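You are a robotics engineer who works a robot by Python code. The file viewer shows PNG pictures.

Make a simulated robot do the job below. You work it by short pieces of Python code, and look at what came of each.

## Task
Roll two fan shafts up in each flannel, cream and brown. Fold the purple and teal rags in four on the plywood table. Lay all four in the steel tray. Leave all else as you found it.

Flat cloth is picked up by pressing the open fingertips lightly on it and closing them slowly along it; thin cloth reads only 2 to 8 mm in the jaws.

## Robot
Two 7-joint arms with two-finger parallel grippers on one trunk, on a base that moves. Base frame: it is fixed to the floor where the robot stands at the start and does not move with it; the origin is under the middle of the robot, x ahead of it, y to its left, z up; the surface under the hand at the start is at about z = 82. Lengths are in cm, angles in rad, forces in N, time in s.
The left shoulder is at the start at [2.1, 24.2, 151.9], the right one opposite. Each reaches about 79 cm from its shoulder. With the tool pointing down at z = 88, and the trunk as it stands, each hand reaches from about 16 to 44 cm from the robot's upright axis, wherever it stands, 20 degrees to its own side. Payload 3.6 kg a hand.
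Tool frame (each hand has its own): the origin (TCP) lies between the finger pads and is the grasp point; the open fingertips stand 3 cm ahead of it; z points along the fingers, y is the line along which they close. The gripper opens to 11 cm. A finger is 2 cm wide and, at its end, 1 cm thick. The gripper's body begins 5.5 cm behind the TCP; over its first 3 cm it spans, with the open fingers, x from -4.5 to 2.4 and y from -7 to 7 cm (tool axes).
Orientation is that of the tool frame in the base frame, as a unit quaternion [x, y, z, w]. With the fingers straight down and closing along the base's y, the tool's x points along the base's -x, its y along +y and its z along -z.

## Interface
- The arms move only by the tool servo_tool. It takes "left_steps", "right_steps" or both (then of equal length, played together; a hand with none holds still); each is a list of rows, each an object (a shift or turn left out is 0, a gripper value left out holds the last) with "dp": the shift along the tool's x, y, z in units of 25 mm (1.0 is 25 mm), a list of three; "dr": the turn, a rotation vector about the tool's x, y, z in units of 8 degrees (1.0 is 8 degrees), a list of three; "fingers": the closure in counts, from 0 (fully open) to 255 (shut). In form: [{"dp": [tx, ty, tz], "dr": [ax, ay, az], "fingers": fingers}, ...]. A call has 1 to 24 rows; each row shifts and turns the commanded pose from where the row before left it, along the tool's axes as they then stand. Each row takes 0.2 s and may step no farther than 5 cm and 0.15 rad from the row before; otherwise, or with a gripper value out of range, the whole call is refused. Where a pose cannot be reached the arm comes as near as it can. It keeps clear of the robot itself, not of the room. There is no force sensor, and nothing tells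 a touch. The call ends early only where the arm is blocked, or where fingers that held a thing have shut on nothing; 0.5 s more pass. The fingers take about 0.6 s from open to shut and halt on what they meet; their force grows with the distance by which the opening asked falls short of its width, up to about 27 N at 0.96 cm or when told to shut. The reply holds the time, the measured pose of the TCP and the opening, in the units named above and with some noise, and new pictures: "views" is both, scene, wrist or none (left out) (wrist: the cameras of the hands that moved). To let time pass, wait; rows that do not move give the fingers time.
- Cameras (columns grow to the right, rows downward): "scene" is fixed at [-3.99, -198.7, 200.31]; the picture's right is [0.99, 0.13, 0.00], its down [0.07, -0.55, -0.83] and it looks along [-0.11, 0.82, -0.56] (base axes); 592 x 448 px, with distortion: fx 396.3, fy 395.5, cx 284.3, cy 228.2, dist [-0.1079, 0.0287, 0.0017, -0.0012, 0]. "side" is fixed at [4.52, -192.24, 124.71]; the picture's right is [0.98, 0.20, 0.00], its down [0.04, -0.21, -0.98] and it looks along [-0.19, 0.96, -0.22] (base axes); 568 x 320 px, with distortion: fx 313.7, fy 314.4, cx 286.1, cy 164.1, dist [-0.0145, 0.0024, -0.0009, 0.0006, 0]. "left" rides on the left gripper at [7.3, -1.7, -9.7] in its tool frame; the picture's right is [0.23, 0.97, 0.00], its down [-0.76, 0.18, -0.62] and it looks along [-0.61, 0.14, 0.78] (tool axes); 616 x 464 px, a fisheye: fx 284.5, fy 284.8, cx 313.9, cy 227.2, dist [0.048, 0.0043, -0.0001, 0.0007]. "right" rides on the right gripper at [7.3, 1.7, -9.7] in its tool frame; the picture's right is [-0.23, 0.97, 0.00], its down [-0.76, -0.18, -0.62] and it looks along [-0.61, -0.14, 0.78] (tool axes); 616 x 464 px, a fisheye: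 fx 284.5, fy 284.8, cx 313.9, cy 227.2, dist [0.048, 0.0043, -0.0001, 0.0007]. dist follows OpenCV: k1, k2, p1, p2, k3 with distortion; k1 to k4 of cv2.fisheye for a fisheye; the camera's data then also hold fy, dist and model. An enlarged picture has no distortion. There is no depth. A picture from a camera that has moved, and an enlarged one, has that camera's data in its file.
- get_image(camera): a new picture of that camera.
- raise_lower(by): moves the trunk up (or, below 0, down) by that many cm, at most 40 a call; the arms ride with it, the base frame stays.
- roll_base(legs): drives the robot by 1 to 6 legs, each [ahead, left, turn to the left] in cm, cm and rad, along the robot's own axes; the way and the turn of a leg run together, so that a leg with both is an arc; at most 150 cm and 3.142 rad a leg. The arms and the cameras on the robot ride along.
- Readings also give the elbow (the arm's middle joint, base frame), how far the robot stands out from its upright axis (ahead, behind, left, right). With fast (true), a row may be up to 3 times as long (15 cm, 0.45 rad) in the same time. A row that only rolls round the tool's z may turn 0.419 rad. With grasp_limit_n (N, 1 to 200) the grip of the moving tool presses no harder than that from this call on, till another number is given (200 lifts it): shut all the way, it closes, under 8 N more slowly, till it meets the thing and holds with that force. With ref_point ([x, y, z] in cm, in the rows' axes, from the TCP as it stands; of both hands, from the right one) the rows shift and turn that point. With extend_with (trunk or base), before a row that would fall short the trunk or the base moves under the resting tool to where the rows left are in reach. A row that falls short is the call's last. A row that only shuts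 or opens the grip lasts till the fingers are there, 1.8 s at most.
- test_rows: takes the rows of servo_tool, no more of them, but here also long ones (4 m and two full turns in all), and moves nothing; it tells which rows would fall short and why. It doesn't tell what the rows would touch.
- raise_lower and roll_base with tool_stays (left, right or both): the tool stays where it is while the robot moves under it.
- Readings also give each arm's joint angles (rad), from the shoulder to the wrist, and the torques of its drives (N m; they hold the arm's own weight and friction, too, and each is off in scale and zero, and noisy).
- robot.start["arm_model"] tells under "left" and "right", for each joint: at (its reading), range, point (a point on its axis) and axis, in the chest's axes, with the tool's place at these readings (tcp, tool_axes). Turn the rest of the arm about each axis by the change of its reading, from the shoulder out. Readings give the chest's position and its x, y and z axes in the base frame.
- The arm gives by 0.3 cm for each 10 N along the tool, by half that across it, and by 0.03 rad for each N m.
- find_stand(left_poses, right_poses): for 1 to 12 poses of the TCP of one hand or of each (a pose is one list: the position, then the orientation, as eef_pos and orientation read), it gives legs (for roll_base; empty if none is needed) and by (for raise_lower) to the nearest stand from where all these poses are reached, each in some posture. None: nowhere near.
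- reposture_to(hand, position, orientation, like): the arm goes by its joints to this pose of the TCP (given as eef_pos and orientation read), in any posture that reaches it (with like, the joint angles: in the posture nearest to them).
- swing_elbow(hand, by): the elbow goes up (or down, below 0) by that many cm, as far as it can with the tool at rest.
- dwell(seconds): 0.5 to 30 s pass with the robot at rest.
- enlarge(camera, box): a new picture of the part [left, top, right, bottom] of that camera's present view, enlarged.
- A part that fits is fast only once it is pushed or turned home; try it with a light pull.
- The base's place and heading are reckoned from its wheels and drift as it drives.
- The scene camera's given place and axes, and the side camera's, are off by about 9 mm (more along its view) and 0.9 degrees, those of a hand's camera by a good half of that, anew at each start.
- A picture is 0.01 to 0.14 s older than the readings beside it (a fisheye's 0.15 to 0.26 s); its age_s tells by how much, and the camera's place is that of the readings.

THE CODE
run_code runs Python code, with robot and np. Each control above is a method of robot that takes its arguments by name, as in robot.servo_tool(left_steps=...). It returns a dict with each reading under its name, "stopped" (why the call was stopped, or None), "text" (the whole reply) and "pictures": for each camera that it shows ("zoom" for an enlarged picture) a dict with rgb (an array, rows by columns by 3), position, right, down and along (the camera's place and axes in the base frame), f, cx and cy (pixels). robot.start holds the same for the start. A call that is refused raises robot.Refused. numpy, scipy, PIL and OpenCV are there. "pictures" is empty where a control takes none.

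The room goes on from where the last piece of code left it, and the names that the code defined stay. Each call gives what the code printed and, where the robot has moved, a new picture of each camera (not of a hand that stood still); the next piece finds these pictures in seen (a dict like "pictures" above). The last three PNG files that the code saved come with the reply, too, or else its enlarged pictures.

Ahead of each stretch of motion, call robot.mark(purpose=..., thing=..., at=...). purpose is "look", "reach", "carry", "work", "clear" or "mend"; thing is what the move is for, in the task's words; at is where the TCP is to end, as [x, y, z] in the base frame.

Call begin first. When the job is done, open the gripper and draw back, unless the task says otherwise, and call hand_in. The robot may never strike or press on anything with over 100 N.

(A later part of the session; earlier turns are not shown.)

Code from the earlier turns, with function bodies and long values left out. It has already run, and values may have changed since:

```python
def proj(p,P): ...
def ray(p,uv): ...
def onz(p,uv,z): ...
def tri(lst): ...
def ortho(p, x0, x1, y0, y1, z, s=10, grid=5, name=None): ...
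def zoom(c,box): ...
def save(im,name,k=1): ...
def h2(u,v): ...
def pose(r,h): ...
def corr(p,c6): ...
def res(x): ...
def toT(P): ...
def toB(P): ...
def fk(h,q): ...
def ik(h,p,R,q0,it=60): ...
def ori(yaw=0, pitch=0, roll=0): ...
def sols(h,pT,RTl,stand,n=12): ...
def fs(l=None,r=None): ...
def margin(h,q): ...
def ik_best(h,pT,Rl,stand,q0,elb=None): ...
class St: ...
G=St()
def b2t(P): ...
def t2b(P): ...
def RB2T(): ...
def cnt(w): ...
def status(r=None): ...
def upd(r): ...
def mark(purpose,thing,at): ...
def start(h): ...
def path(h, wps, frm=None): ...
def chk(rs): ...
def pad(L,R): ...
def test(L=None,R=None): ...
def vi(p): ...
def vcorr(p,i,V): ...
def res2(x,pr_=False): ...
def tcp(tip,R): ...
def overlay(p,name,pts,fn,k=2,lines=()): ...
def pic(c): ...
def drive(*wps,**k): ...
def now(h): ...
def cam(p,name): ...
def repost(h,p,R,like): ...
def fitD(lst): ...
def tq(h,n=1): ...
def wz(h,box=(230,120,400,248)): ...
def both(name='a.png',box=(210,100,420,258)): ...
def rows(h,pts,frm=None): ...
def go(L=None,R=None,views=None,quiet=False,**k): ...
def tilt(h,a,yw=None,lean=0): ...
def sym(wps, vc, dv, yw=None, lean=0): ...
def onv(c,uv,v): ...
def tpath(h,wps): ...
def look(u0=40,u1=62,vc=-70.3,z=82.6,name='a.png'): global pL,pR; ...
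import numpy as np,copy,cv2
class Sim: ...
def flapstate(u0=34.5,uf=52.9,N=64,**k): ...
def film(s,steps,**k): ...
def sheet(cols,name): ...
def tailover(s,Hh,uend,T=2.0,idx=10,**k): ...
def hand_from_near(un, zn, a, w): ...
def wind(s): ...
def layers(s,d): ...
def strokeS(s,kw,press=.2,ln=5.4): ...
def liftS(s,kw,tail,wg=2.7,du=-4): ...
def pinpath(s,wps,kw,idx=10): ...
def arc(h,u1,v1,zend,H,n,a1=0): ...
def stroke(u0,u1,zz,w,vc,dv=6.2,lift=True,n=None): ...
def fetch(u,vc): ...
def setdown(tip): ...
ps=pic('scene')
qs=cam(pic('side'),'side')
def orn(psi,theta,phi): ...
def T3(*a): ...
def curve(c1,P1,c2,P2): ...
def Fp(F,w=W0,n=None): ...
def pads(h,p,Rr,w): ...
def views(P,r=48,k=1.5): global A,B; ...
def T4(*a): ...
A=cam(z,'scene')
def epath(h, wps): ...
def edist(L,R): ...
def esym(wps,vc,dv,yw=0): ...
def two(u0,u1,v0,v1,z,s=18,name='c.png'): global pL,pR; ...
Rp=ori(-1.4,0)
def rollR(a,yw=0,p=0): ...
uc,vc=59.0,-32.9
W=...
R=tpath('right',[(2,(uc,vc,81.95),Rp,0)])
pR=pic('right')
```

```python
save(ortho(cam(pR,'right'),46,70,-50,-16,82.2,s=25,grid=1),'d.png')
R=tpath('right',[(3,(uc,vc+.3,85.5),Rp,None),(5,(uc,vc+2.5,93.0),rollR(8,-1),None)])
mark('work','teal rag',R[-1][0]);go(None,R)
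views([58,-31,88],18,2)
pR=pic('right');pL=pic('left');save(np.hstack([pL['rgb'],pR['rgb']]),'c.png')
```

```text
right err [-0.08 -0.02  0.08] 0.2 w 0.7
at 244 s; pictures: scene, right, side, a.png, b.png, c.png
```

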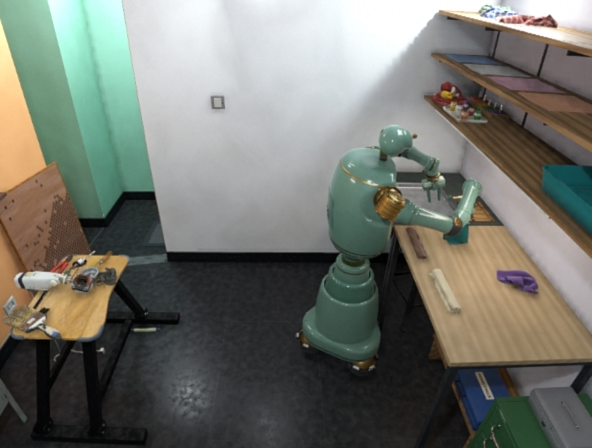

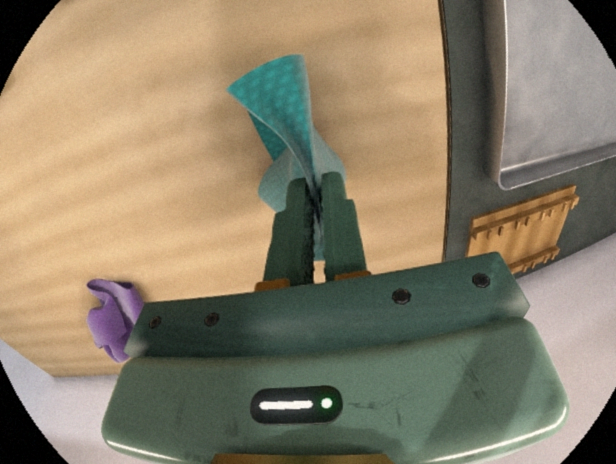

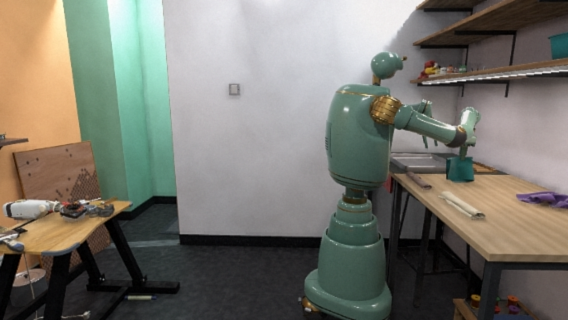

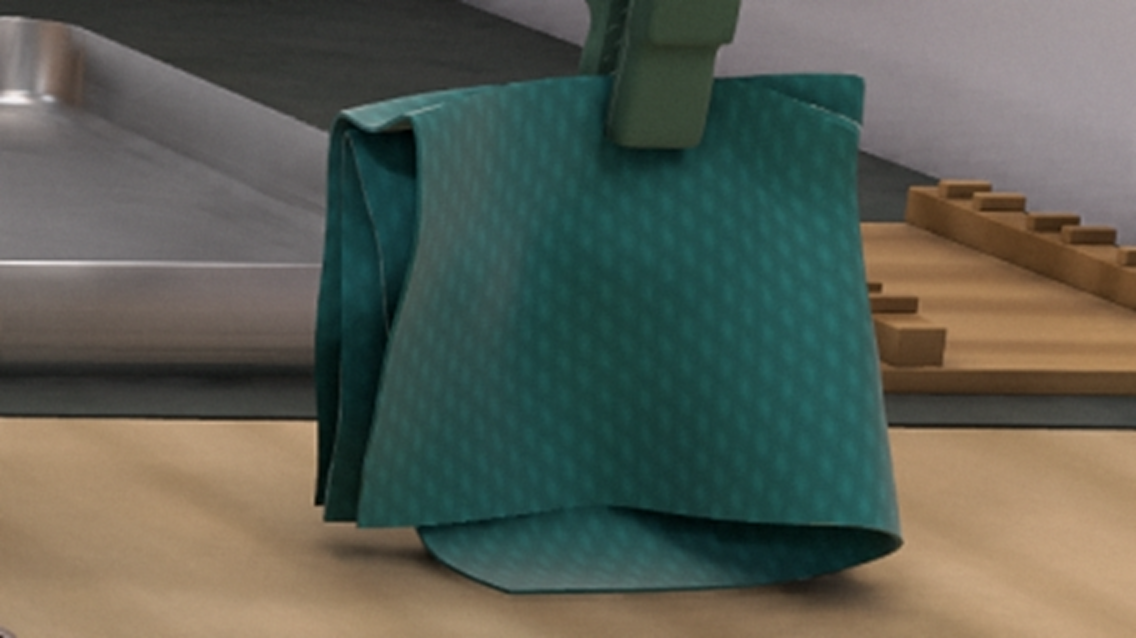

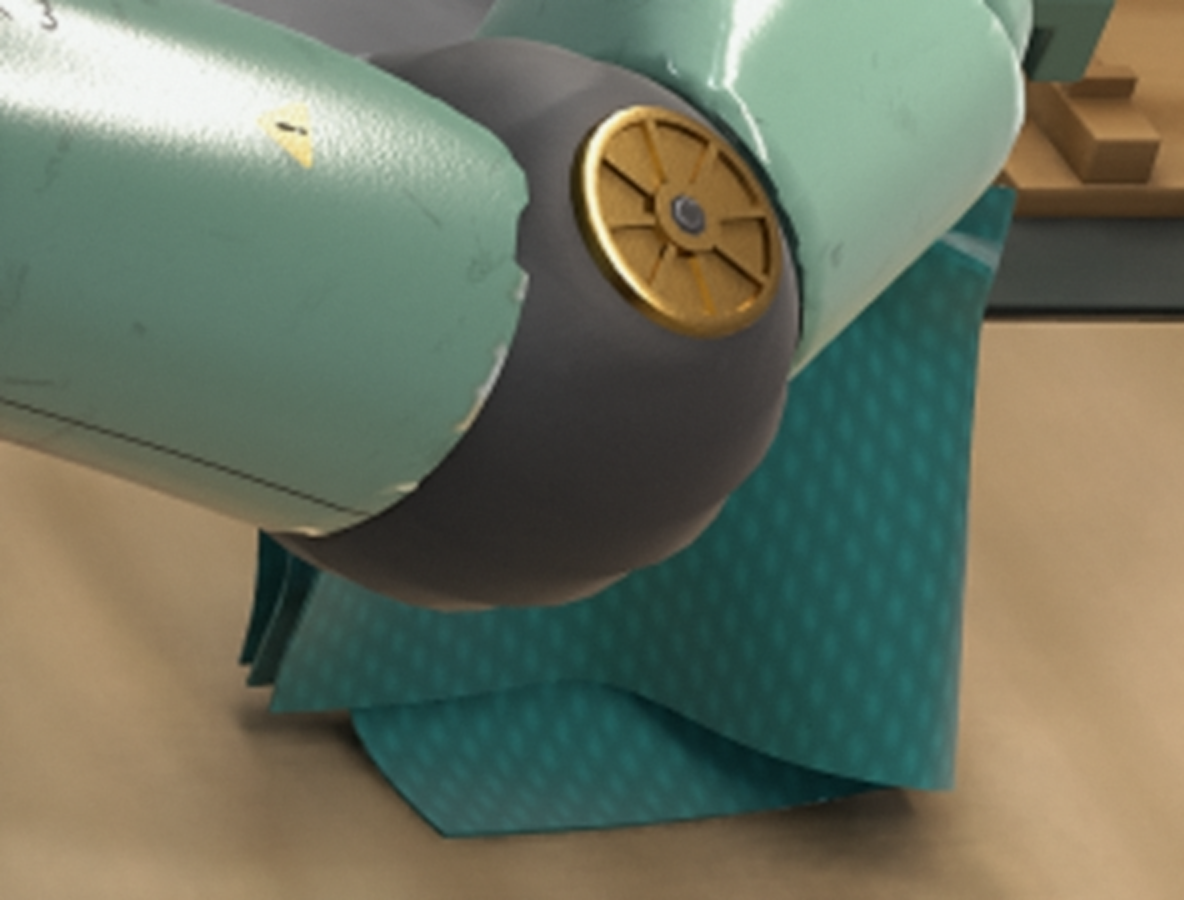

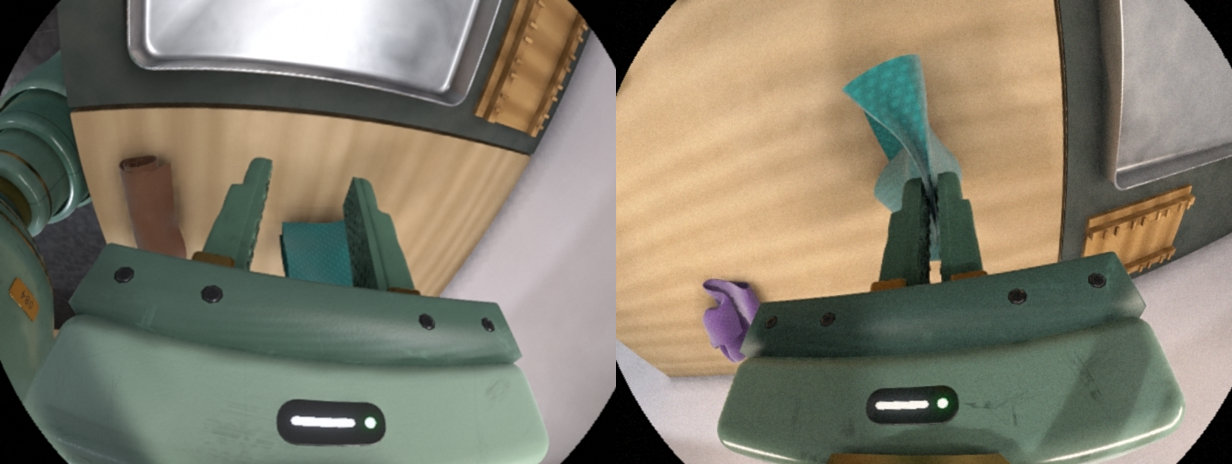

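```python
R=tpath('right',[(6,(61.5,-27.5,96),ori(42,0,5),None),(6,(63,-25,95.5),tilt('right',8,0),None),(3,(60,-24.7,92),tilt('right',22,0),None),(3,(56.5,-24.7,87.5),tilt('right',36,0),None),(3,(53.5,-24.7,83.8),tilt('right',44,0),None)])
L=tpath('left',[(7,(49,-7,98),tilt('left',15),None)])
L,R=pad(L,R)
t=robot.test_rows(left_steps=rows('left',L),right_steps=rows('right',R))['text'];print(t,chk(rows('right',R)))
if 'every row' in t:
    mark('work','teal rag',R[-1][0]);go(L,R);status();views([58,-26,85],16,2)
    pR=pic('right');pL=pic('left');save(np.hstack([pL['rgb'],pR['rgb']]),'c.png')
```

```text
every row is in reach (np.float64(2.21), np.float64(0.144))
left err [-0.14  0.01 -0.01] 0.1 w 4.04
right err [-0.11 -0.08  0.03] 0.4 w 0.45
left [ 48.09  -6.97 100.89] z [ 0.26 -0.01 -0.97] y [ 0.96 -0.03  0.26] w 4.04 q [ 1.5   1.15 -1.31  2.27  1.92 -1.88  0.09] tq [ 9.17  1.22  6.3  -0.44 -0.37 -0.02  0.02] elb [ 28.  18. 116.]
right [ 51.3  -24.78  85.99] z [ 0.69 -0.   -0.72] y [-0.72  0.01 -0.69] w 0.45 q [ 1.04 -0.04 -1.52  1.61  0.81 -2.03  0.65] tq [12.44 -3.45  5.6   3.98 -0.59 -0.27 -0.06] elb [ 37. -54. 100.]
base [  5.21 -33.7 ] -0.003 chest [ 10.56 -33.68 119.1 ] [ 0.98  0.13 -0.14] stopped None t 249.0
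at 249 s; pictures: scene, right, left, side, a.png, b.png, c.png
```

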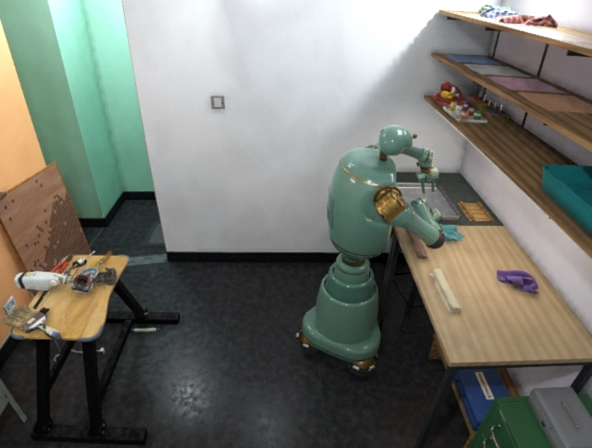

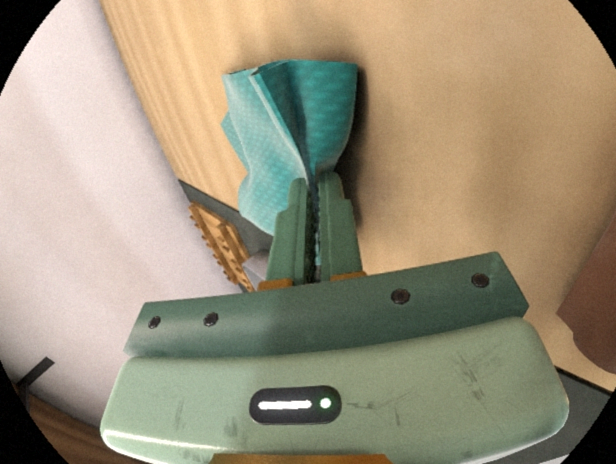

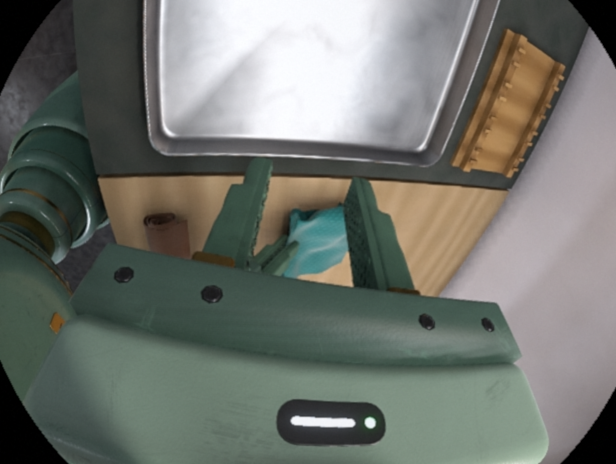

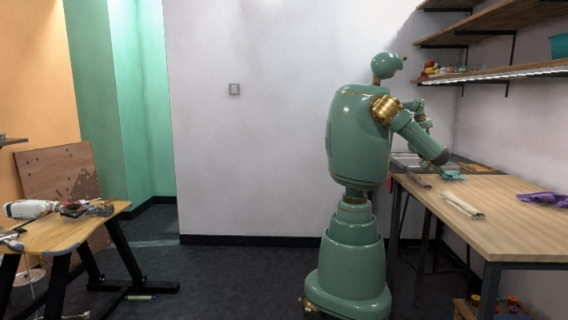

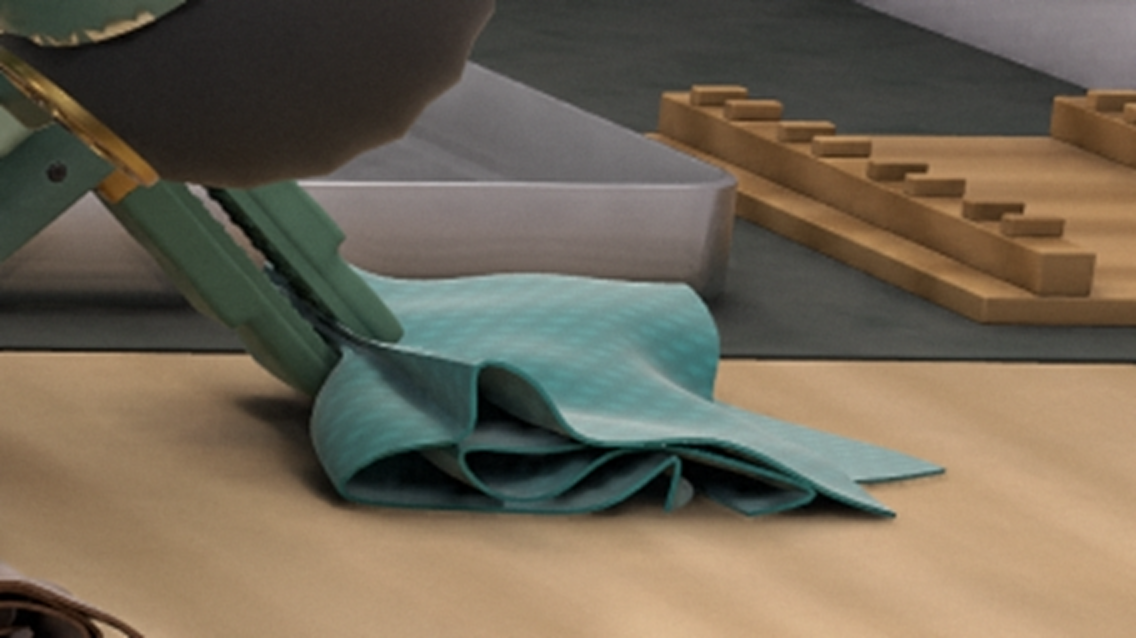

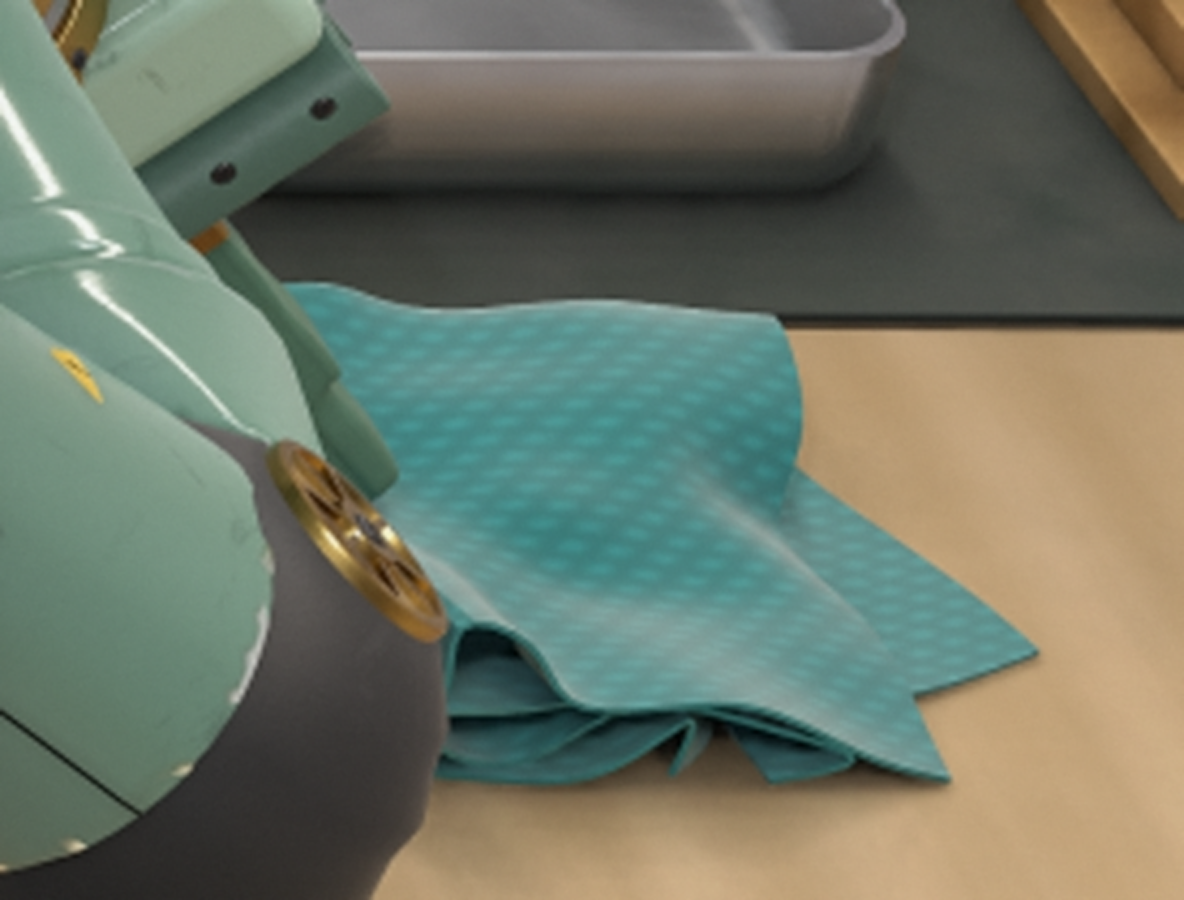

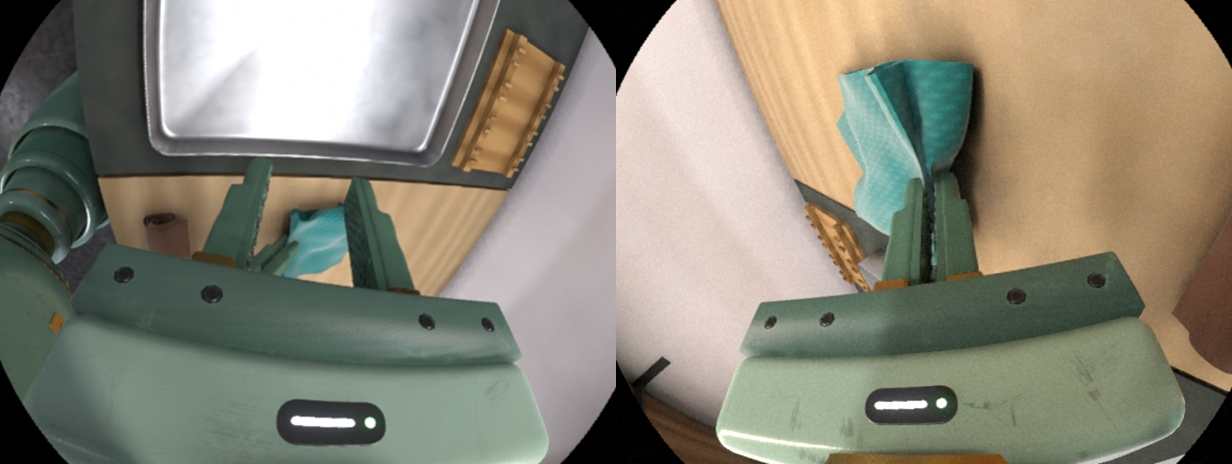

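```python
zr=zoom('right',[205,45,385,245]);save(zr,'a.png',2)
zl=zoom('left',[265,195,360,285]);save(zl,'b.png',1.5)
save(np.hstack([ortho(A,48,70,-36,-14,82.5,s=26,grid=2),ortho(cam(zl,'left'),48,70,-36,-14,82.5,s=26,grid=2)]),'c.png')
```

```text
at 249 s; pictures: a.png, b.png, c.png
```

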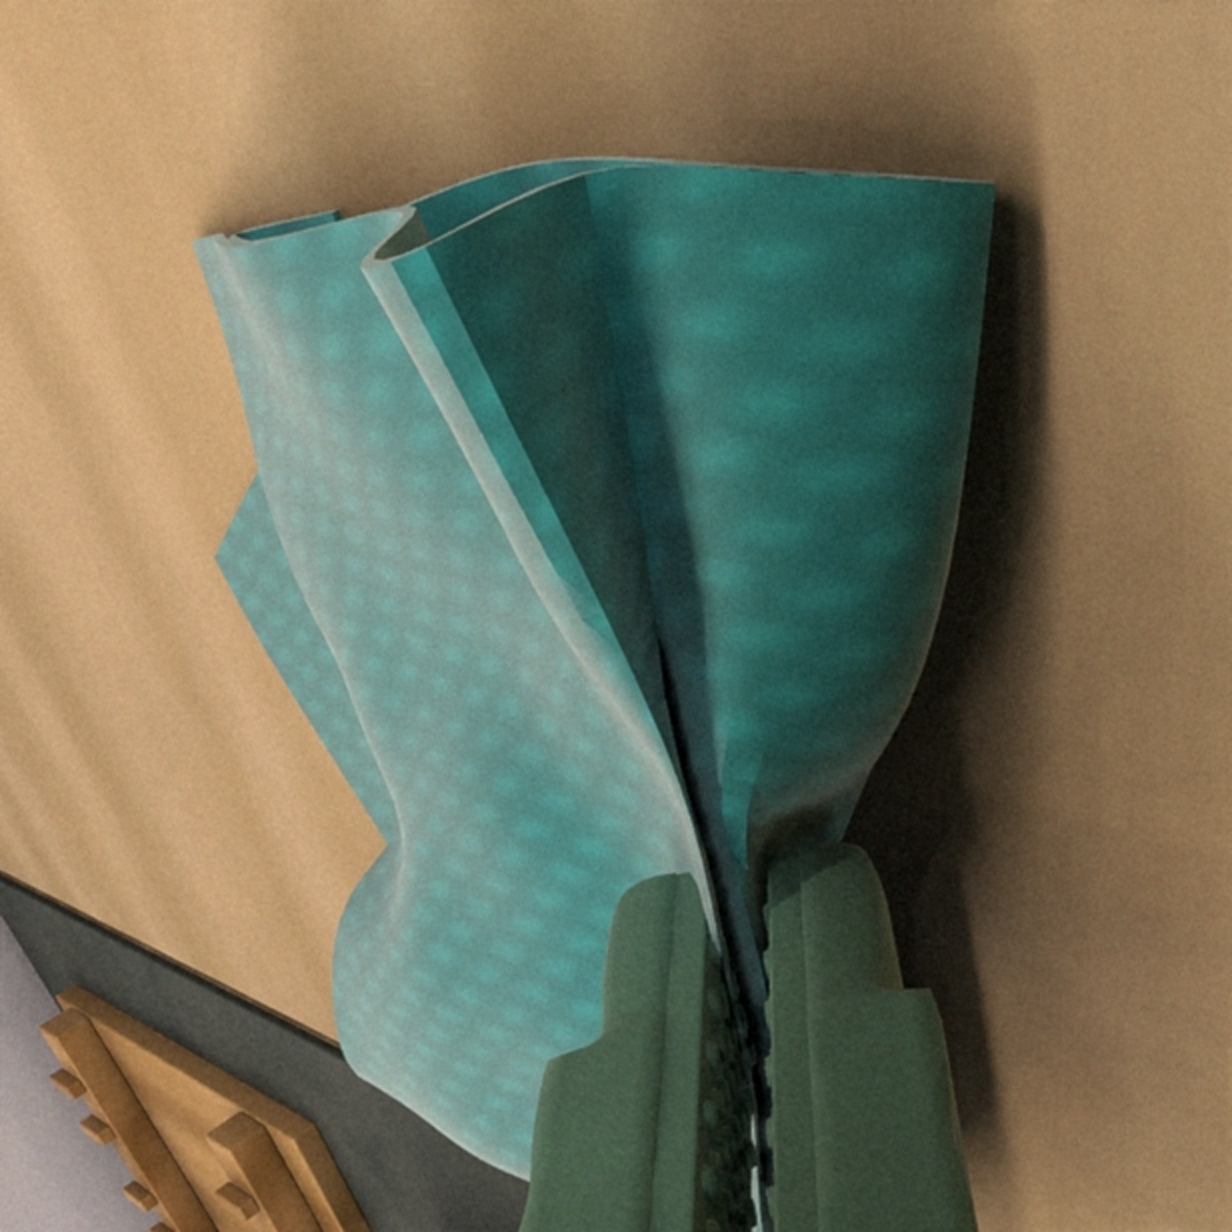

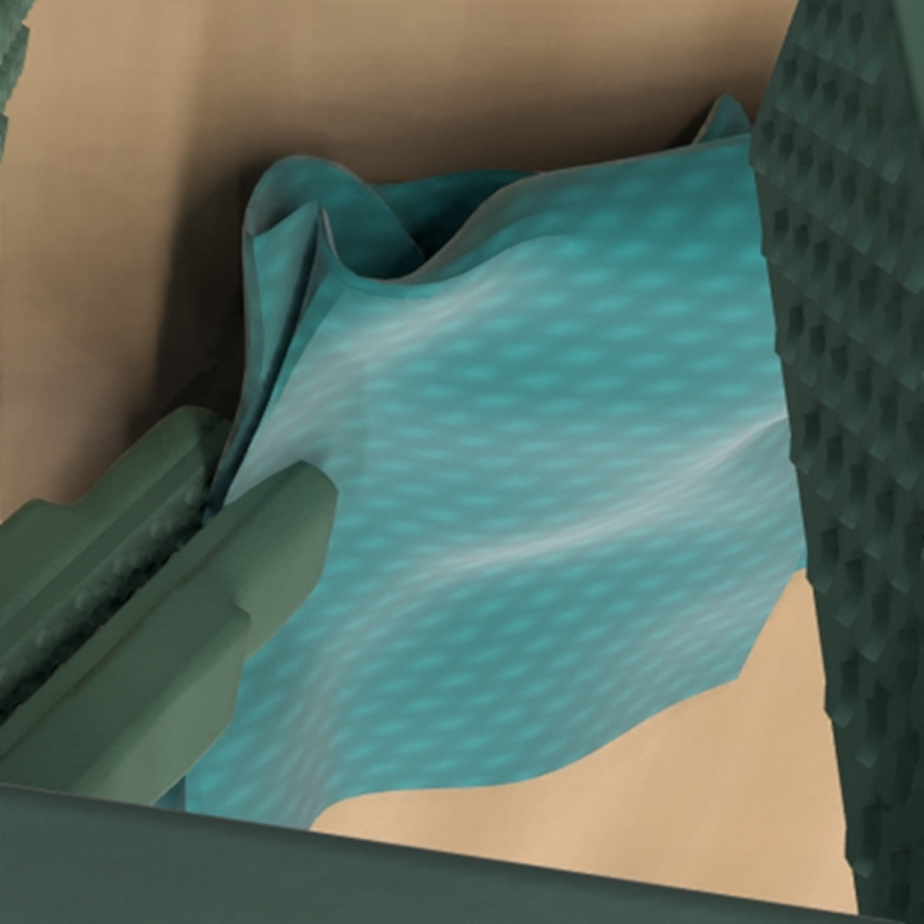

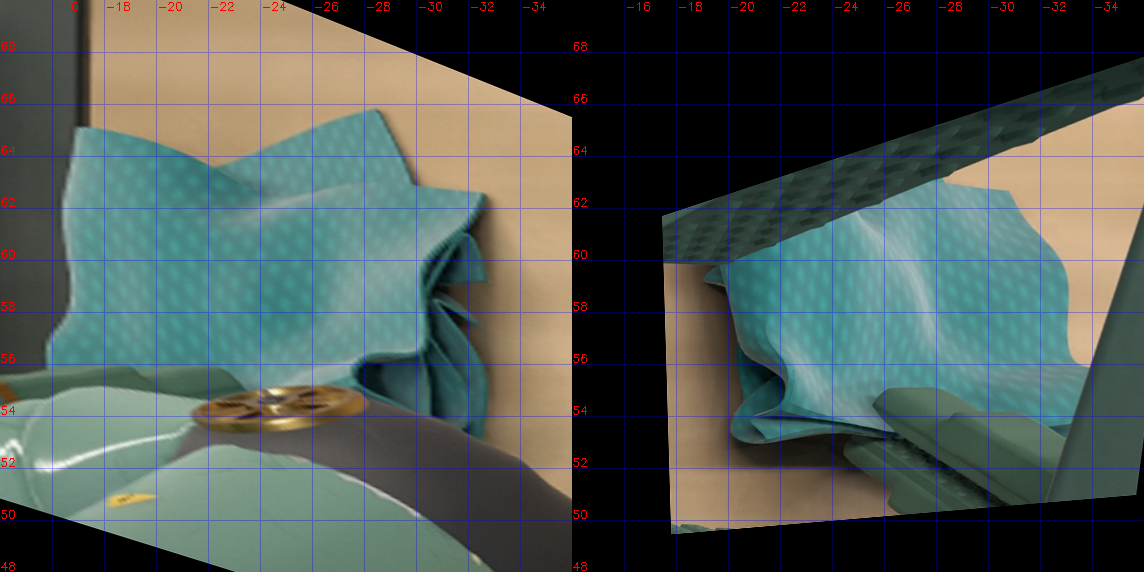

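```python
R=tpath('right',[(3,(55.3,-25.2,88.5),tilt('right',32,-3),None),(4,(57,-27.5,96),orn(0,16,68),None),(9,(57,-34,102),orn(-10,12,-2),None)])
L=tpath('left',[(16,(45,-19,97),orn(-35,45,-15),4)])
t=robot.test_rows(left_steps=rows('left',L),right_steps=rows('right',R))['text'];print(t,chk(rows('right',R)),chk(rows('left',L)))
if 'every row' in t:
    mark('mend','teal rag',R[-1][0]);go(L,R);status();views([56,-33,95],20,2)
    pR=pic('right');pL=pic('left');save(np.hstack([pL['rgb'],pR['rgb']]),'c.png')
```

```text
left hand would fall short: row 11, 12, 13, 14, 15, 16 (row 11: joint 4 at its end (1 is at the shoulder); short by 0.4 cm and 0.035 rad; the last pose is in reach with the trunk moved by 10.0 cm; with extend_with the robot looks for a place from which the rows are in reach) (np.float64(2.43), np.float64(0.155)) (np.float64(0.8), np.float64(0.061))
at 249 s; pictures: scene, side
```

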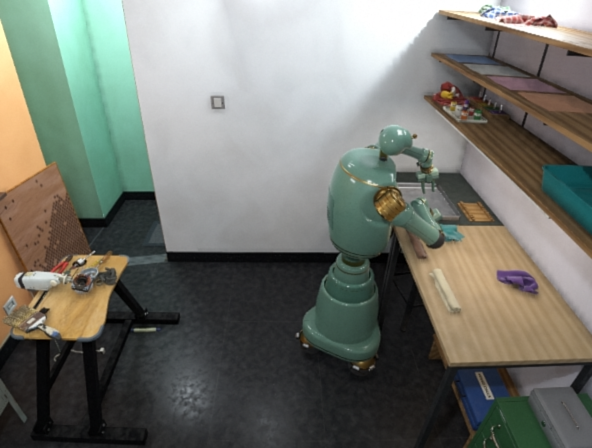

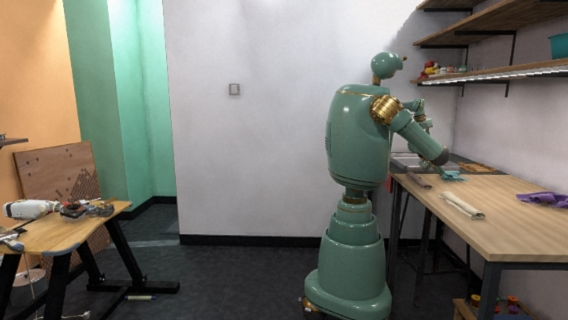

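```python
R=tpath('right',[(3,(55.3,-25.2,88.5),tilt('right',32,-3),None),(4,(57.5,-28.5,95.5),orn(0,17,66),None),(12,(60,-38,101),orn(0,10,-32),None)])
L=tpath('left',[(19,(49.5,-24,96),orn(-50,50,0),4)])
t=robot.test_rows(left_steps=rows('left',L),right_steps=rows('right',R))['text'];print(t,chk(rows('right',R)),chk(rows('left',L)))
if 'every row' in t and chk(rows('right',R))[1]<=.15:
    mark('mend','teal rag',R[-1][0]);go(L,R);status();views([58,-36,95],20,2)
    pR=pic('right');pL=pic('left');save(np.hstack([pL['rgb'],pR['rgb']]),'c.png')
```

```text
every row is in reach (np.float64(2.44), np.float64(0.143)) (np.float64(0.87), np.float64(0.057))
left err [-0.14  0.    0.04] 0.4 w 4.04
right err [-0.05 -0.1   0.05] 0.2 w 0.44
left [ 47.89 -22.24  97.97] z [ 0.49 -0.59 -0.64] y [ 0.76  0.64 -0.01] w 4.04 q [ 1.02  1.04 -1.16  2.39  1.09 -1.03  0.79] tq [ 8.33  3.79  6.17  1.76 -0.45  0.5  -0.01] elb [ 27.  16. 108.]
right [ 59.43 -38.1  104.  ] z [ 0.17  0.   -0.98] y [0.52 0.85 0.09] w 0.44 q [ 1.55  0.24 -1.2   1.49  2.04 -2.28  2.53] tq [17.07  0.59  6.67  1.7  -0.15 -0.01  0.04] elb [ 43. -63. 115.]
base [  5.21 -33.7 ] -0.003 chest [ 10.54 -33.67 119.19] [ 0.98  0.13 -0.14] stopped None t 253.2
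at 255 s; pictures: scene, right, left, side, a.png, b.png, c.png
```

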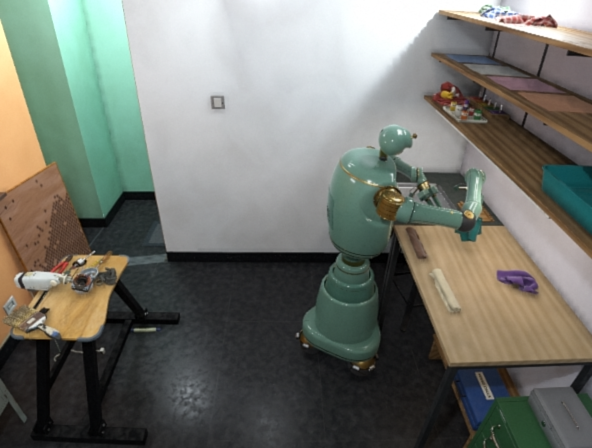

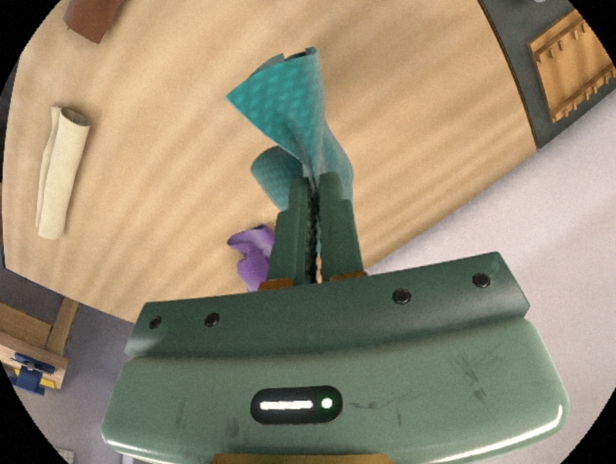

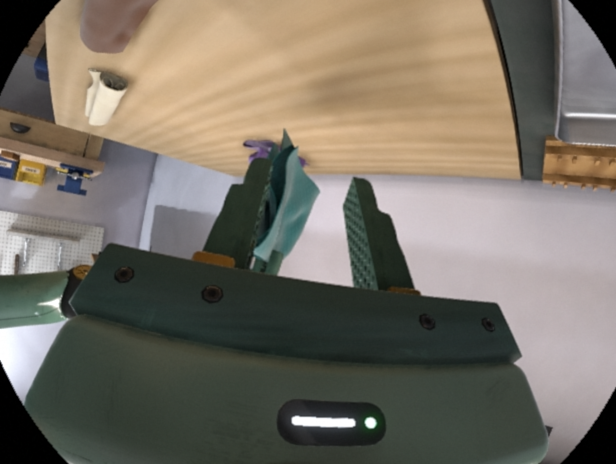

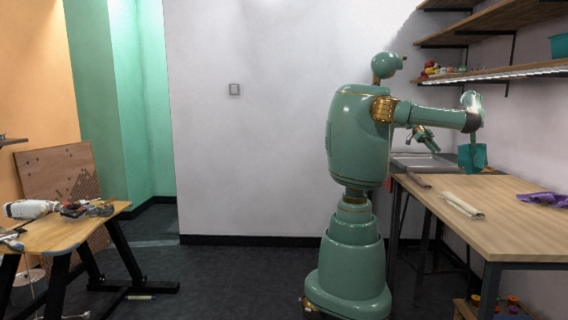

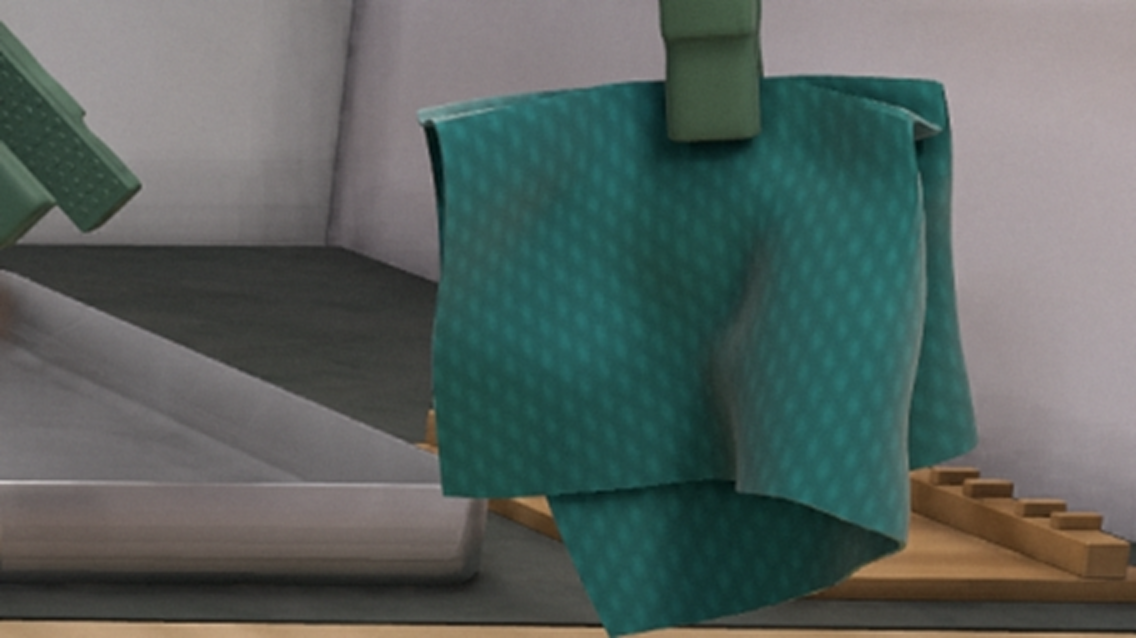

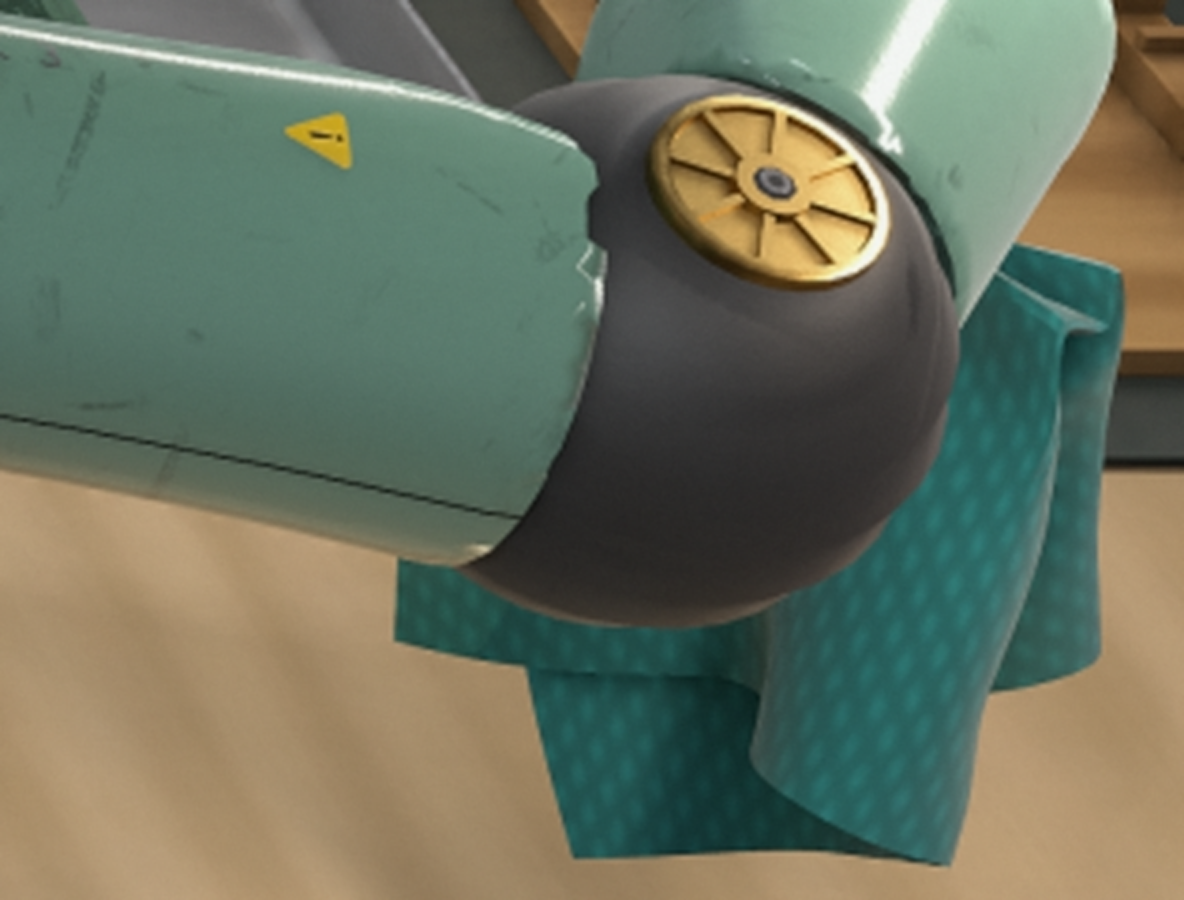

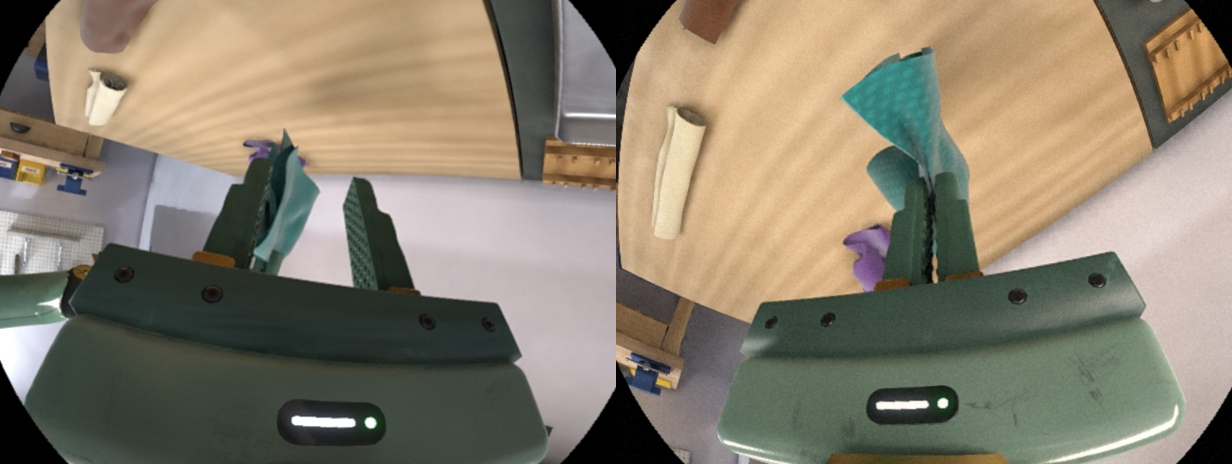

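```python
zl=zoom('left',[235,115,345,275]);Zl=cam(zl,'left');save(zl,'c.png',2)
c=proj(qs,np.array([[59,-37,92]]))[0];z=zoom('side',[c[0]-20,c[1]-11,c[0]+20,c[1]+11]);B=cam(z,'side');save(z,'a.png',2)
c=proj(cam(ps,'scene'),np.array([[59,-37,92]]))[0];z=zoom('scene',[c[0]-15,c[1]-11,c[0]+15,c[1]+11]);A=cam(z,'scene');save(z,'b.png',2)
```

```text
at 255 s; pictures: c.png, a.png, b.png
```

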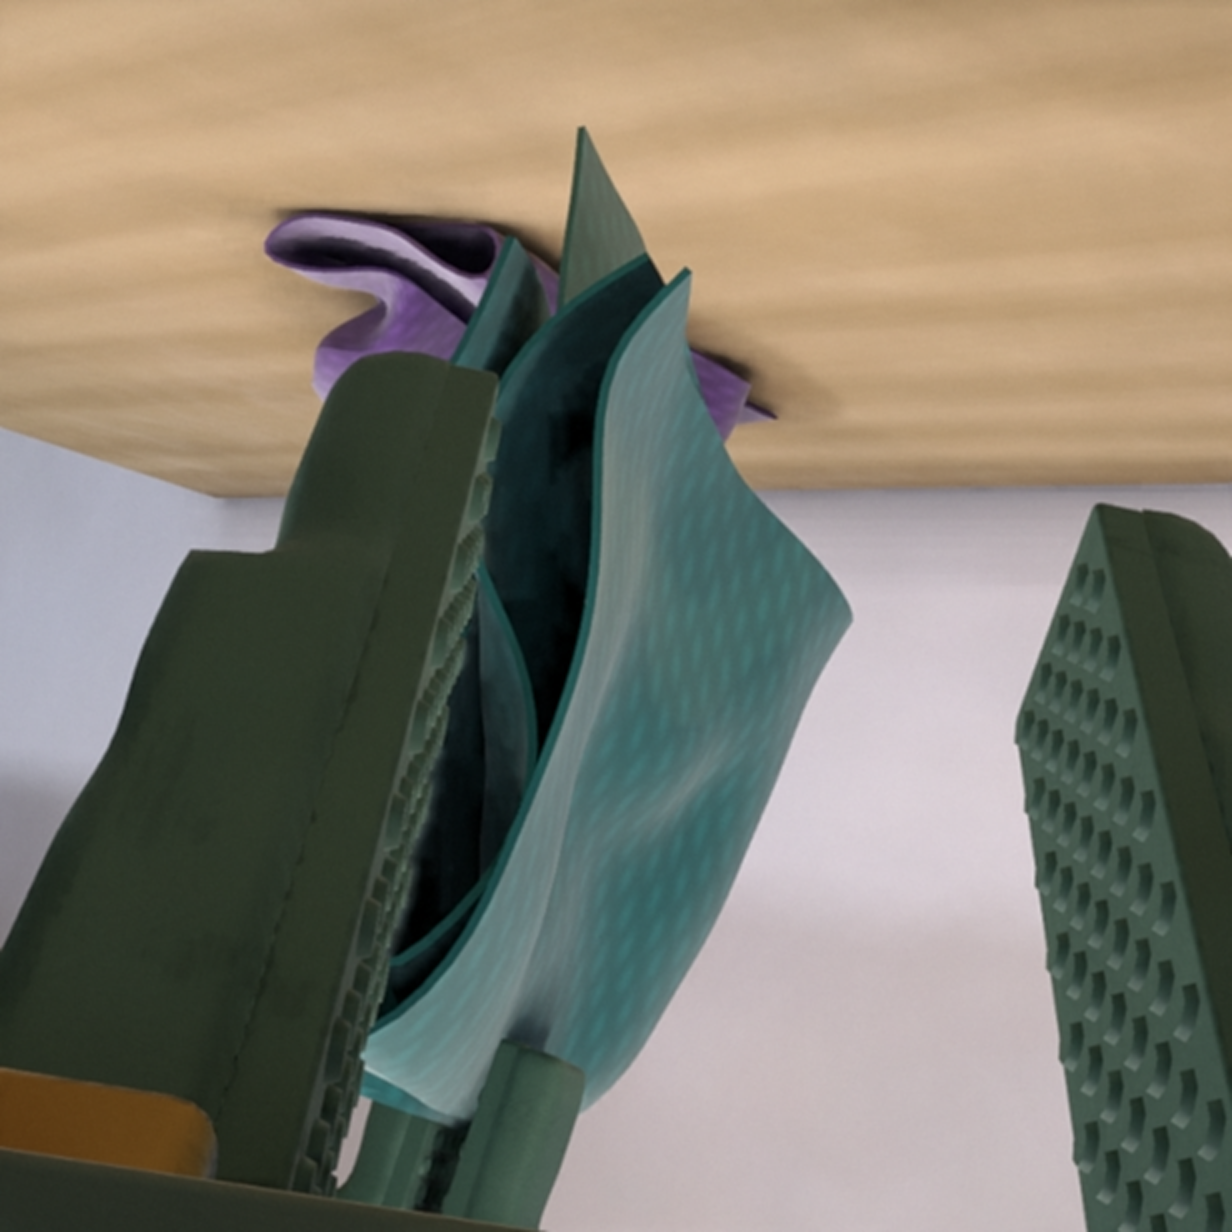

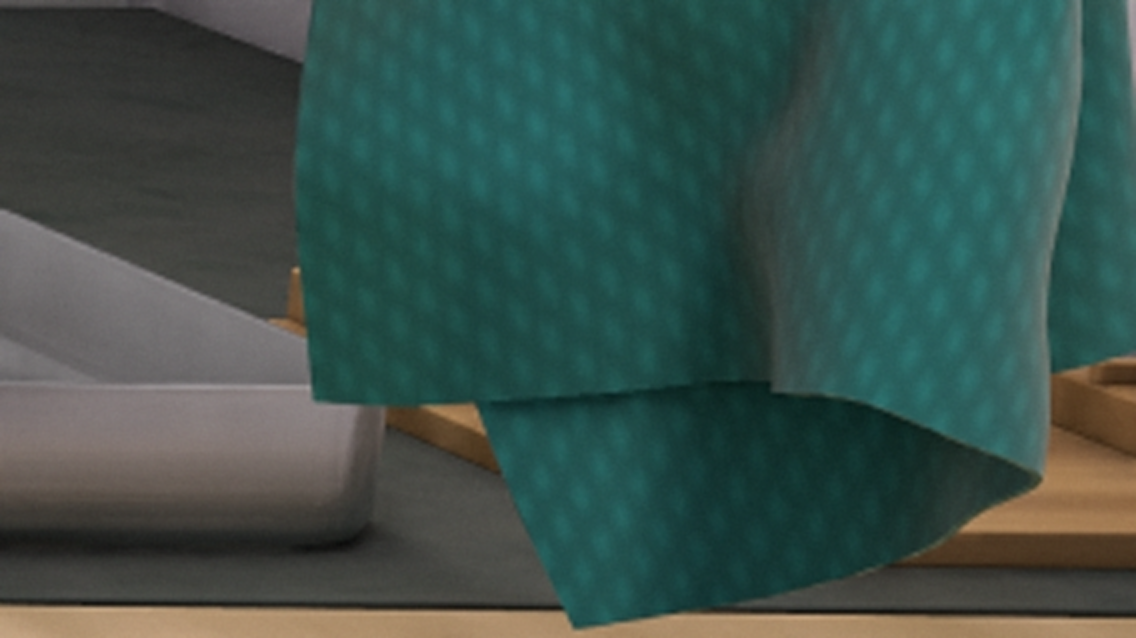

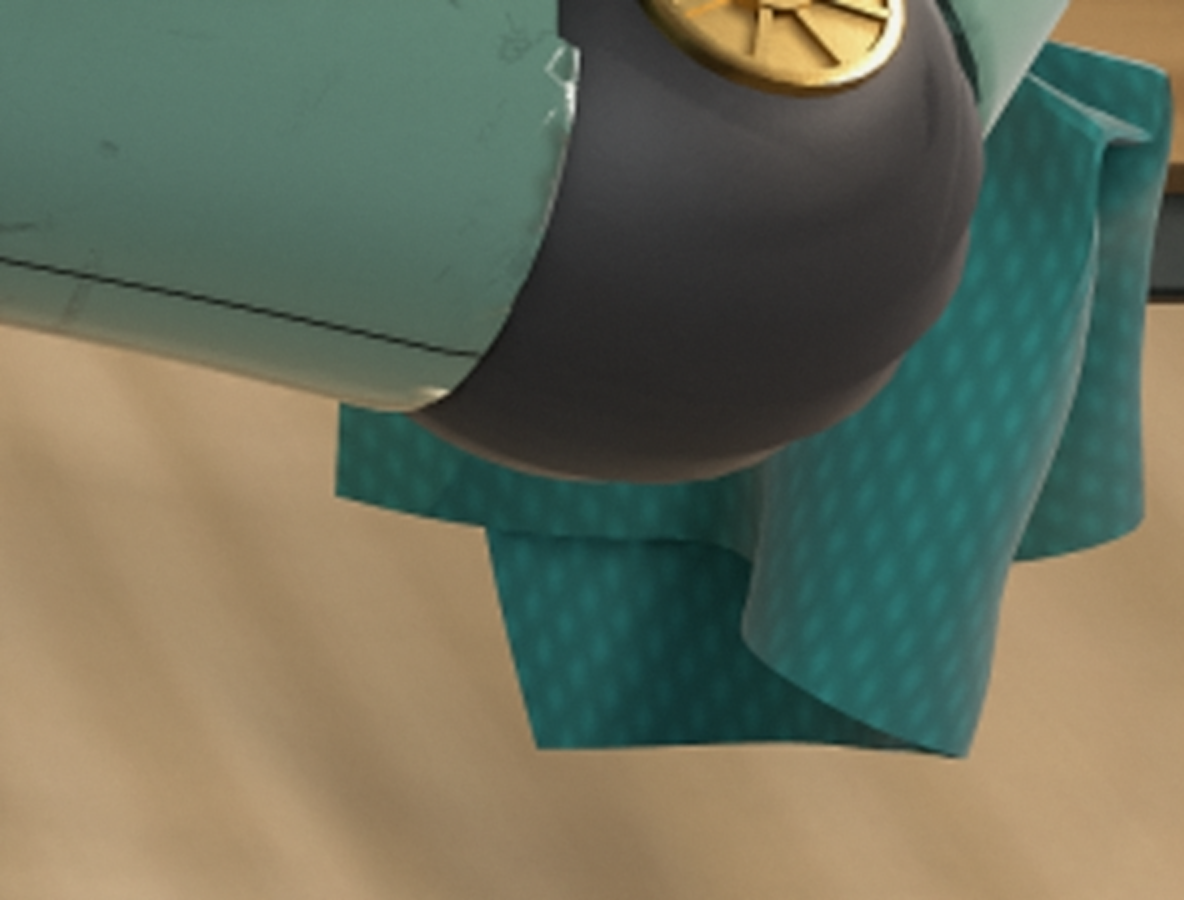

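```python
d_=T3((Zl,(582,127)),(A,(539,749)),(B,(576,630)));print('d',d_)
print('a',T3((Zl,(511,238)),(A,(336,494)),(B,(314,400))))
E1=curve(B,[(545,555),(510,475),(480,405)],A,[(539,749),(512,640),(486,528)])
E2=curve(B,[(680,615),(780,597),(880,567)],A,[(539,749),(650,746),(760,742),(860,745),(965,757)])
E3=curve(B,[(400,403),(490,402),(600,394),(720,383)],A,[(336,494),(420,514),(490,528),(580,536),(690,540),(745,560)])
for nm,uv in[('b',(688,270)),('c',(647,257))]:
    o,dv=Zl['position'],ray(Zl,h2(*uv));dv=np.ravel(dv)
    print(nm,[np.round(o+dv*t,1) for t in(20,22,24,26,28)])
```

```text
d (array([ 58.65, -38.71,  86.94]), [0.05, 0.04, 0.04])
a (array([ 55.37, -35.55,  90.26]), [0.04, 0.05, 0.06])
(545, 555) [ 58.26 -38.08  88.11] [0.0, 0.0]
(510, 475) [ 57.86 -37.4   89.37] [0.0, 0.0]
(480, 405) [ 57.37 -37.14  90.56] [0.03, 0.03]
(680, 615) [ 59.98 -39.31  87.37] [0.01, 0.01]
(780, 597) [ 61.31 -39.87  87.85] [0.0, 0.0]
(880, 567) [ 62.22 -41.07  88.68] [0.01, 0.01]
(400, 403) [ 56.36 -36.39  90.41] [0.0, 0.0]
(490, 402) [ 57.43 -37.24  90.64] [0.01, 0.01]
(600, 394) [ 58.87 -37.98  90.96] [0.01, 0.01]
(720, 383) [ 60.4  -38.86  91.37] [0.0, 0.0]
b [array([ 51.9, -28.1,  92.7]), array([ 53.1, -29.5,  92.1]), array([ 54.4, -30.9,  91.5]), array([ 55.7, -32.4,  90.9]), array([ 56.9, -33.8,  90.3])]
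c [array([ 51.6, -28.3,  92.7]), array([ 52.8, -29.8,  92.1]), array([ 54. , -31.2,  91.5]), array([ 55.3, -32.7,  90.9]), array([ 56.5, -34.1,  90.3])]
at 255 s; pictures: none, as the robot has not moved
```

```python
sh=np.array([-7.5,-3,8.])
Rl=orn(-42,95,0);zl_=Rl.apply([0,0,1]);E=np.array([58.1,-37.8,88.7])+sh
R=tpath('right',[(9,np.array([60,-38,101])+sh,orn(0,10,-32),None)])
L=tpath('left',[(9,E-zl_*4.5,Rl,3)])
L2=tpath('left',[(9,E-zl_*4.5,Rl,3),(3,E+zl_*2.5,Rl,None)])
test(L2,R)
```

```text
left 12 (np.float64(2.82), np.float64(0.089)) right 12 (np.float64(1.26), np.float64(0.0)) every row is in reach
at 255 s; pictures: scene, side
```

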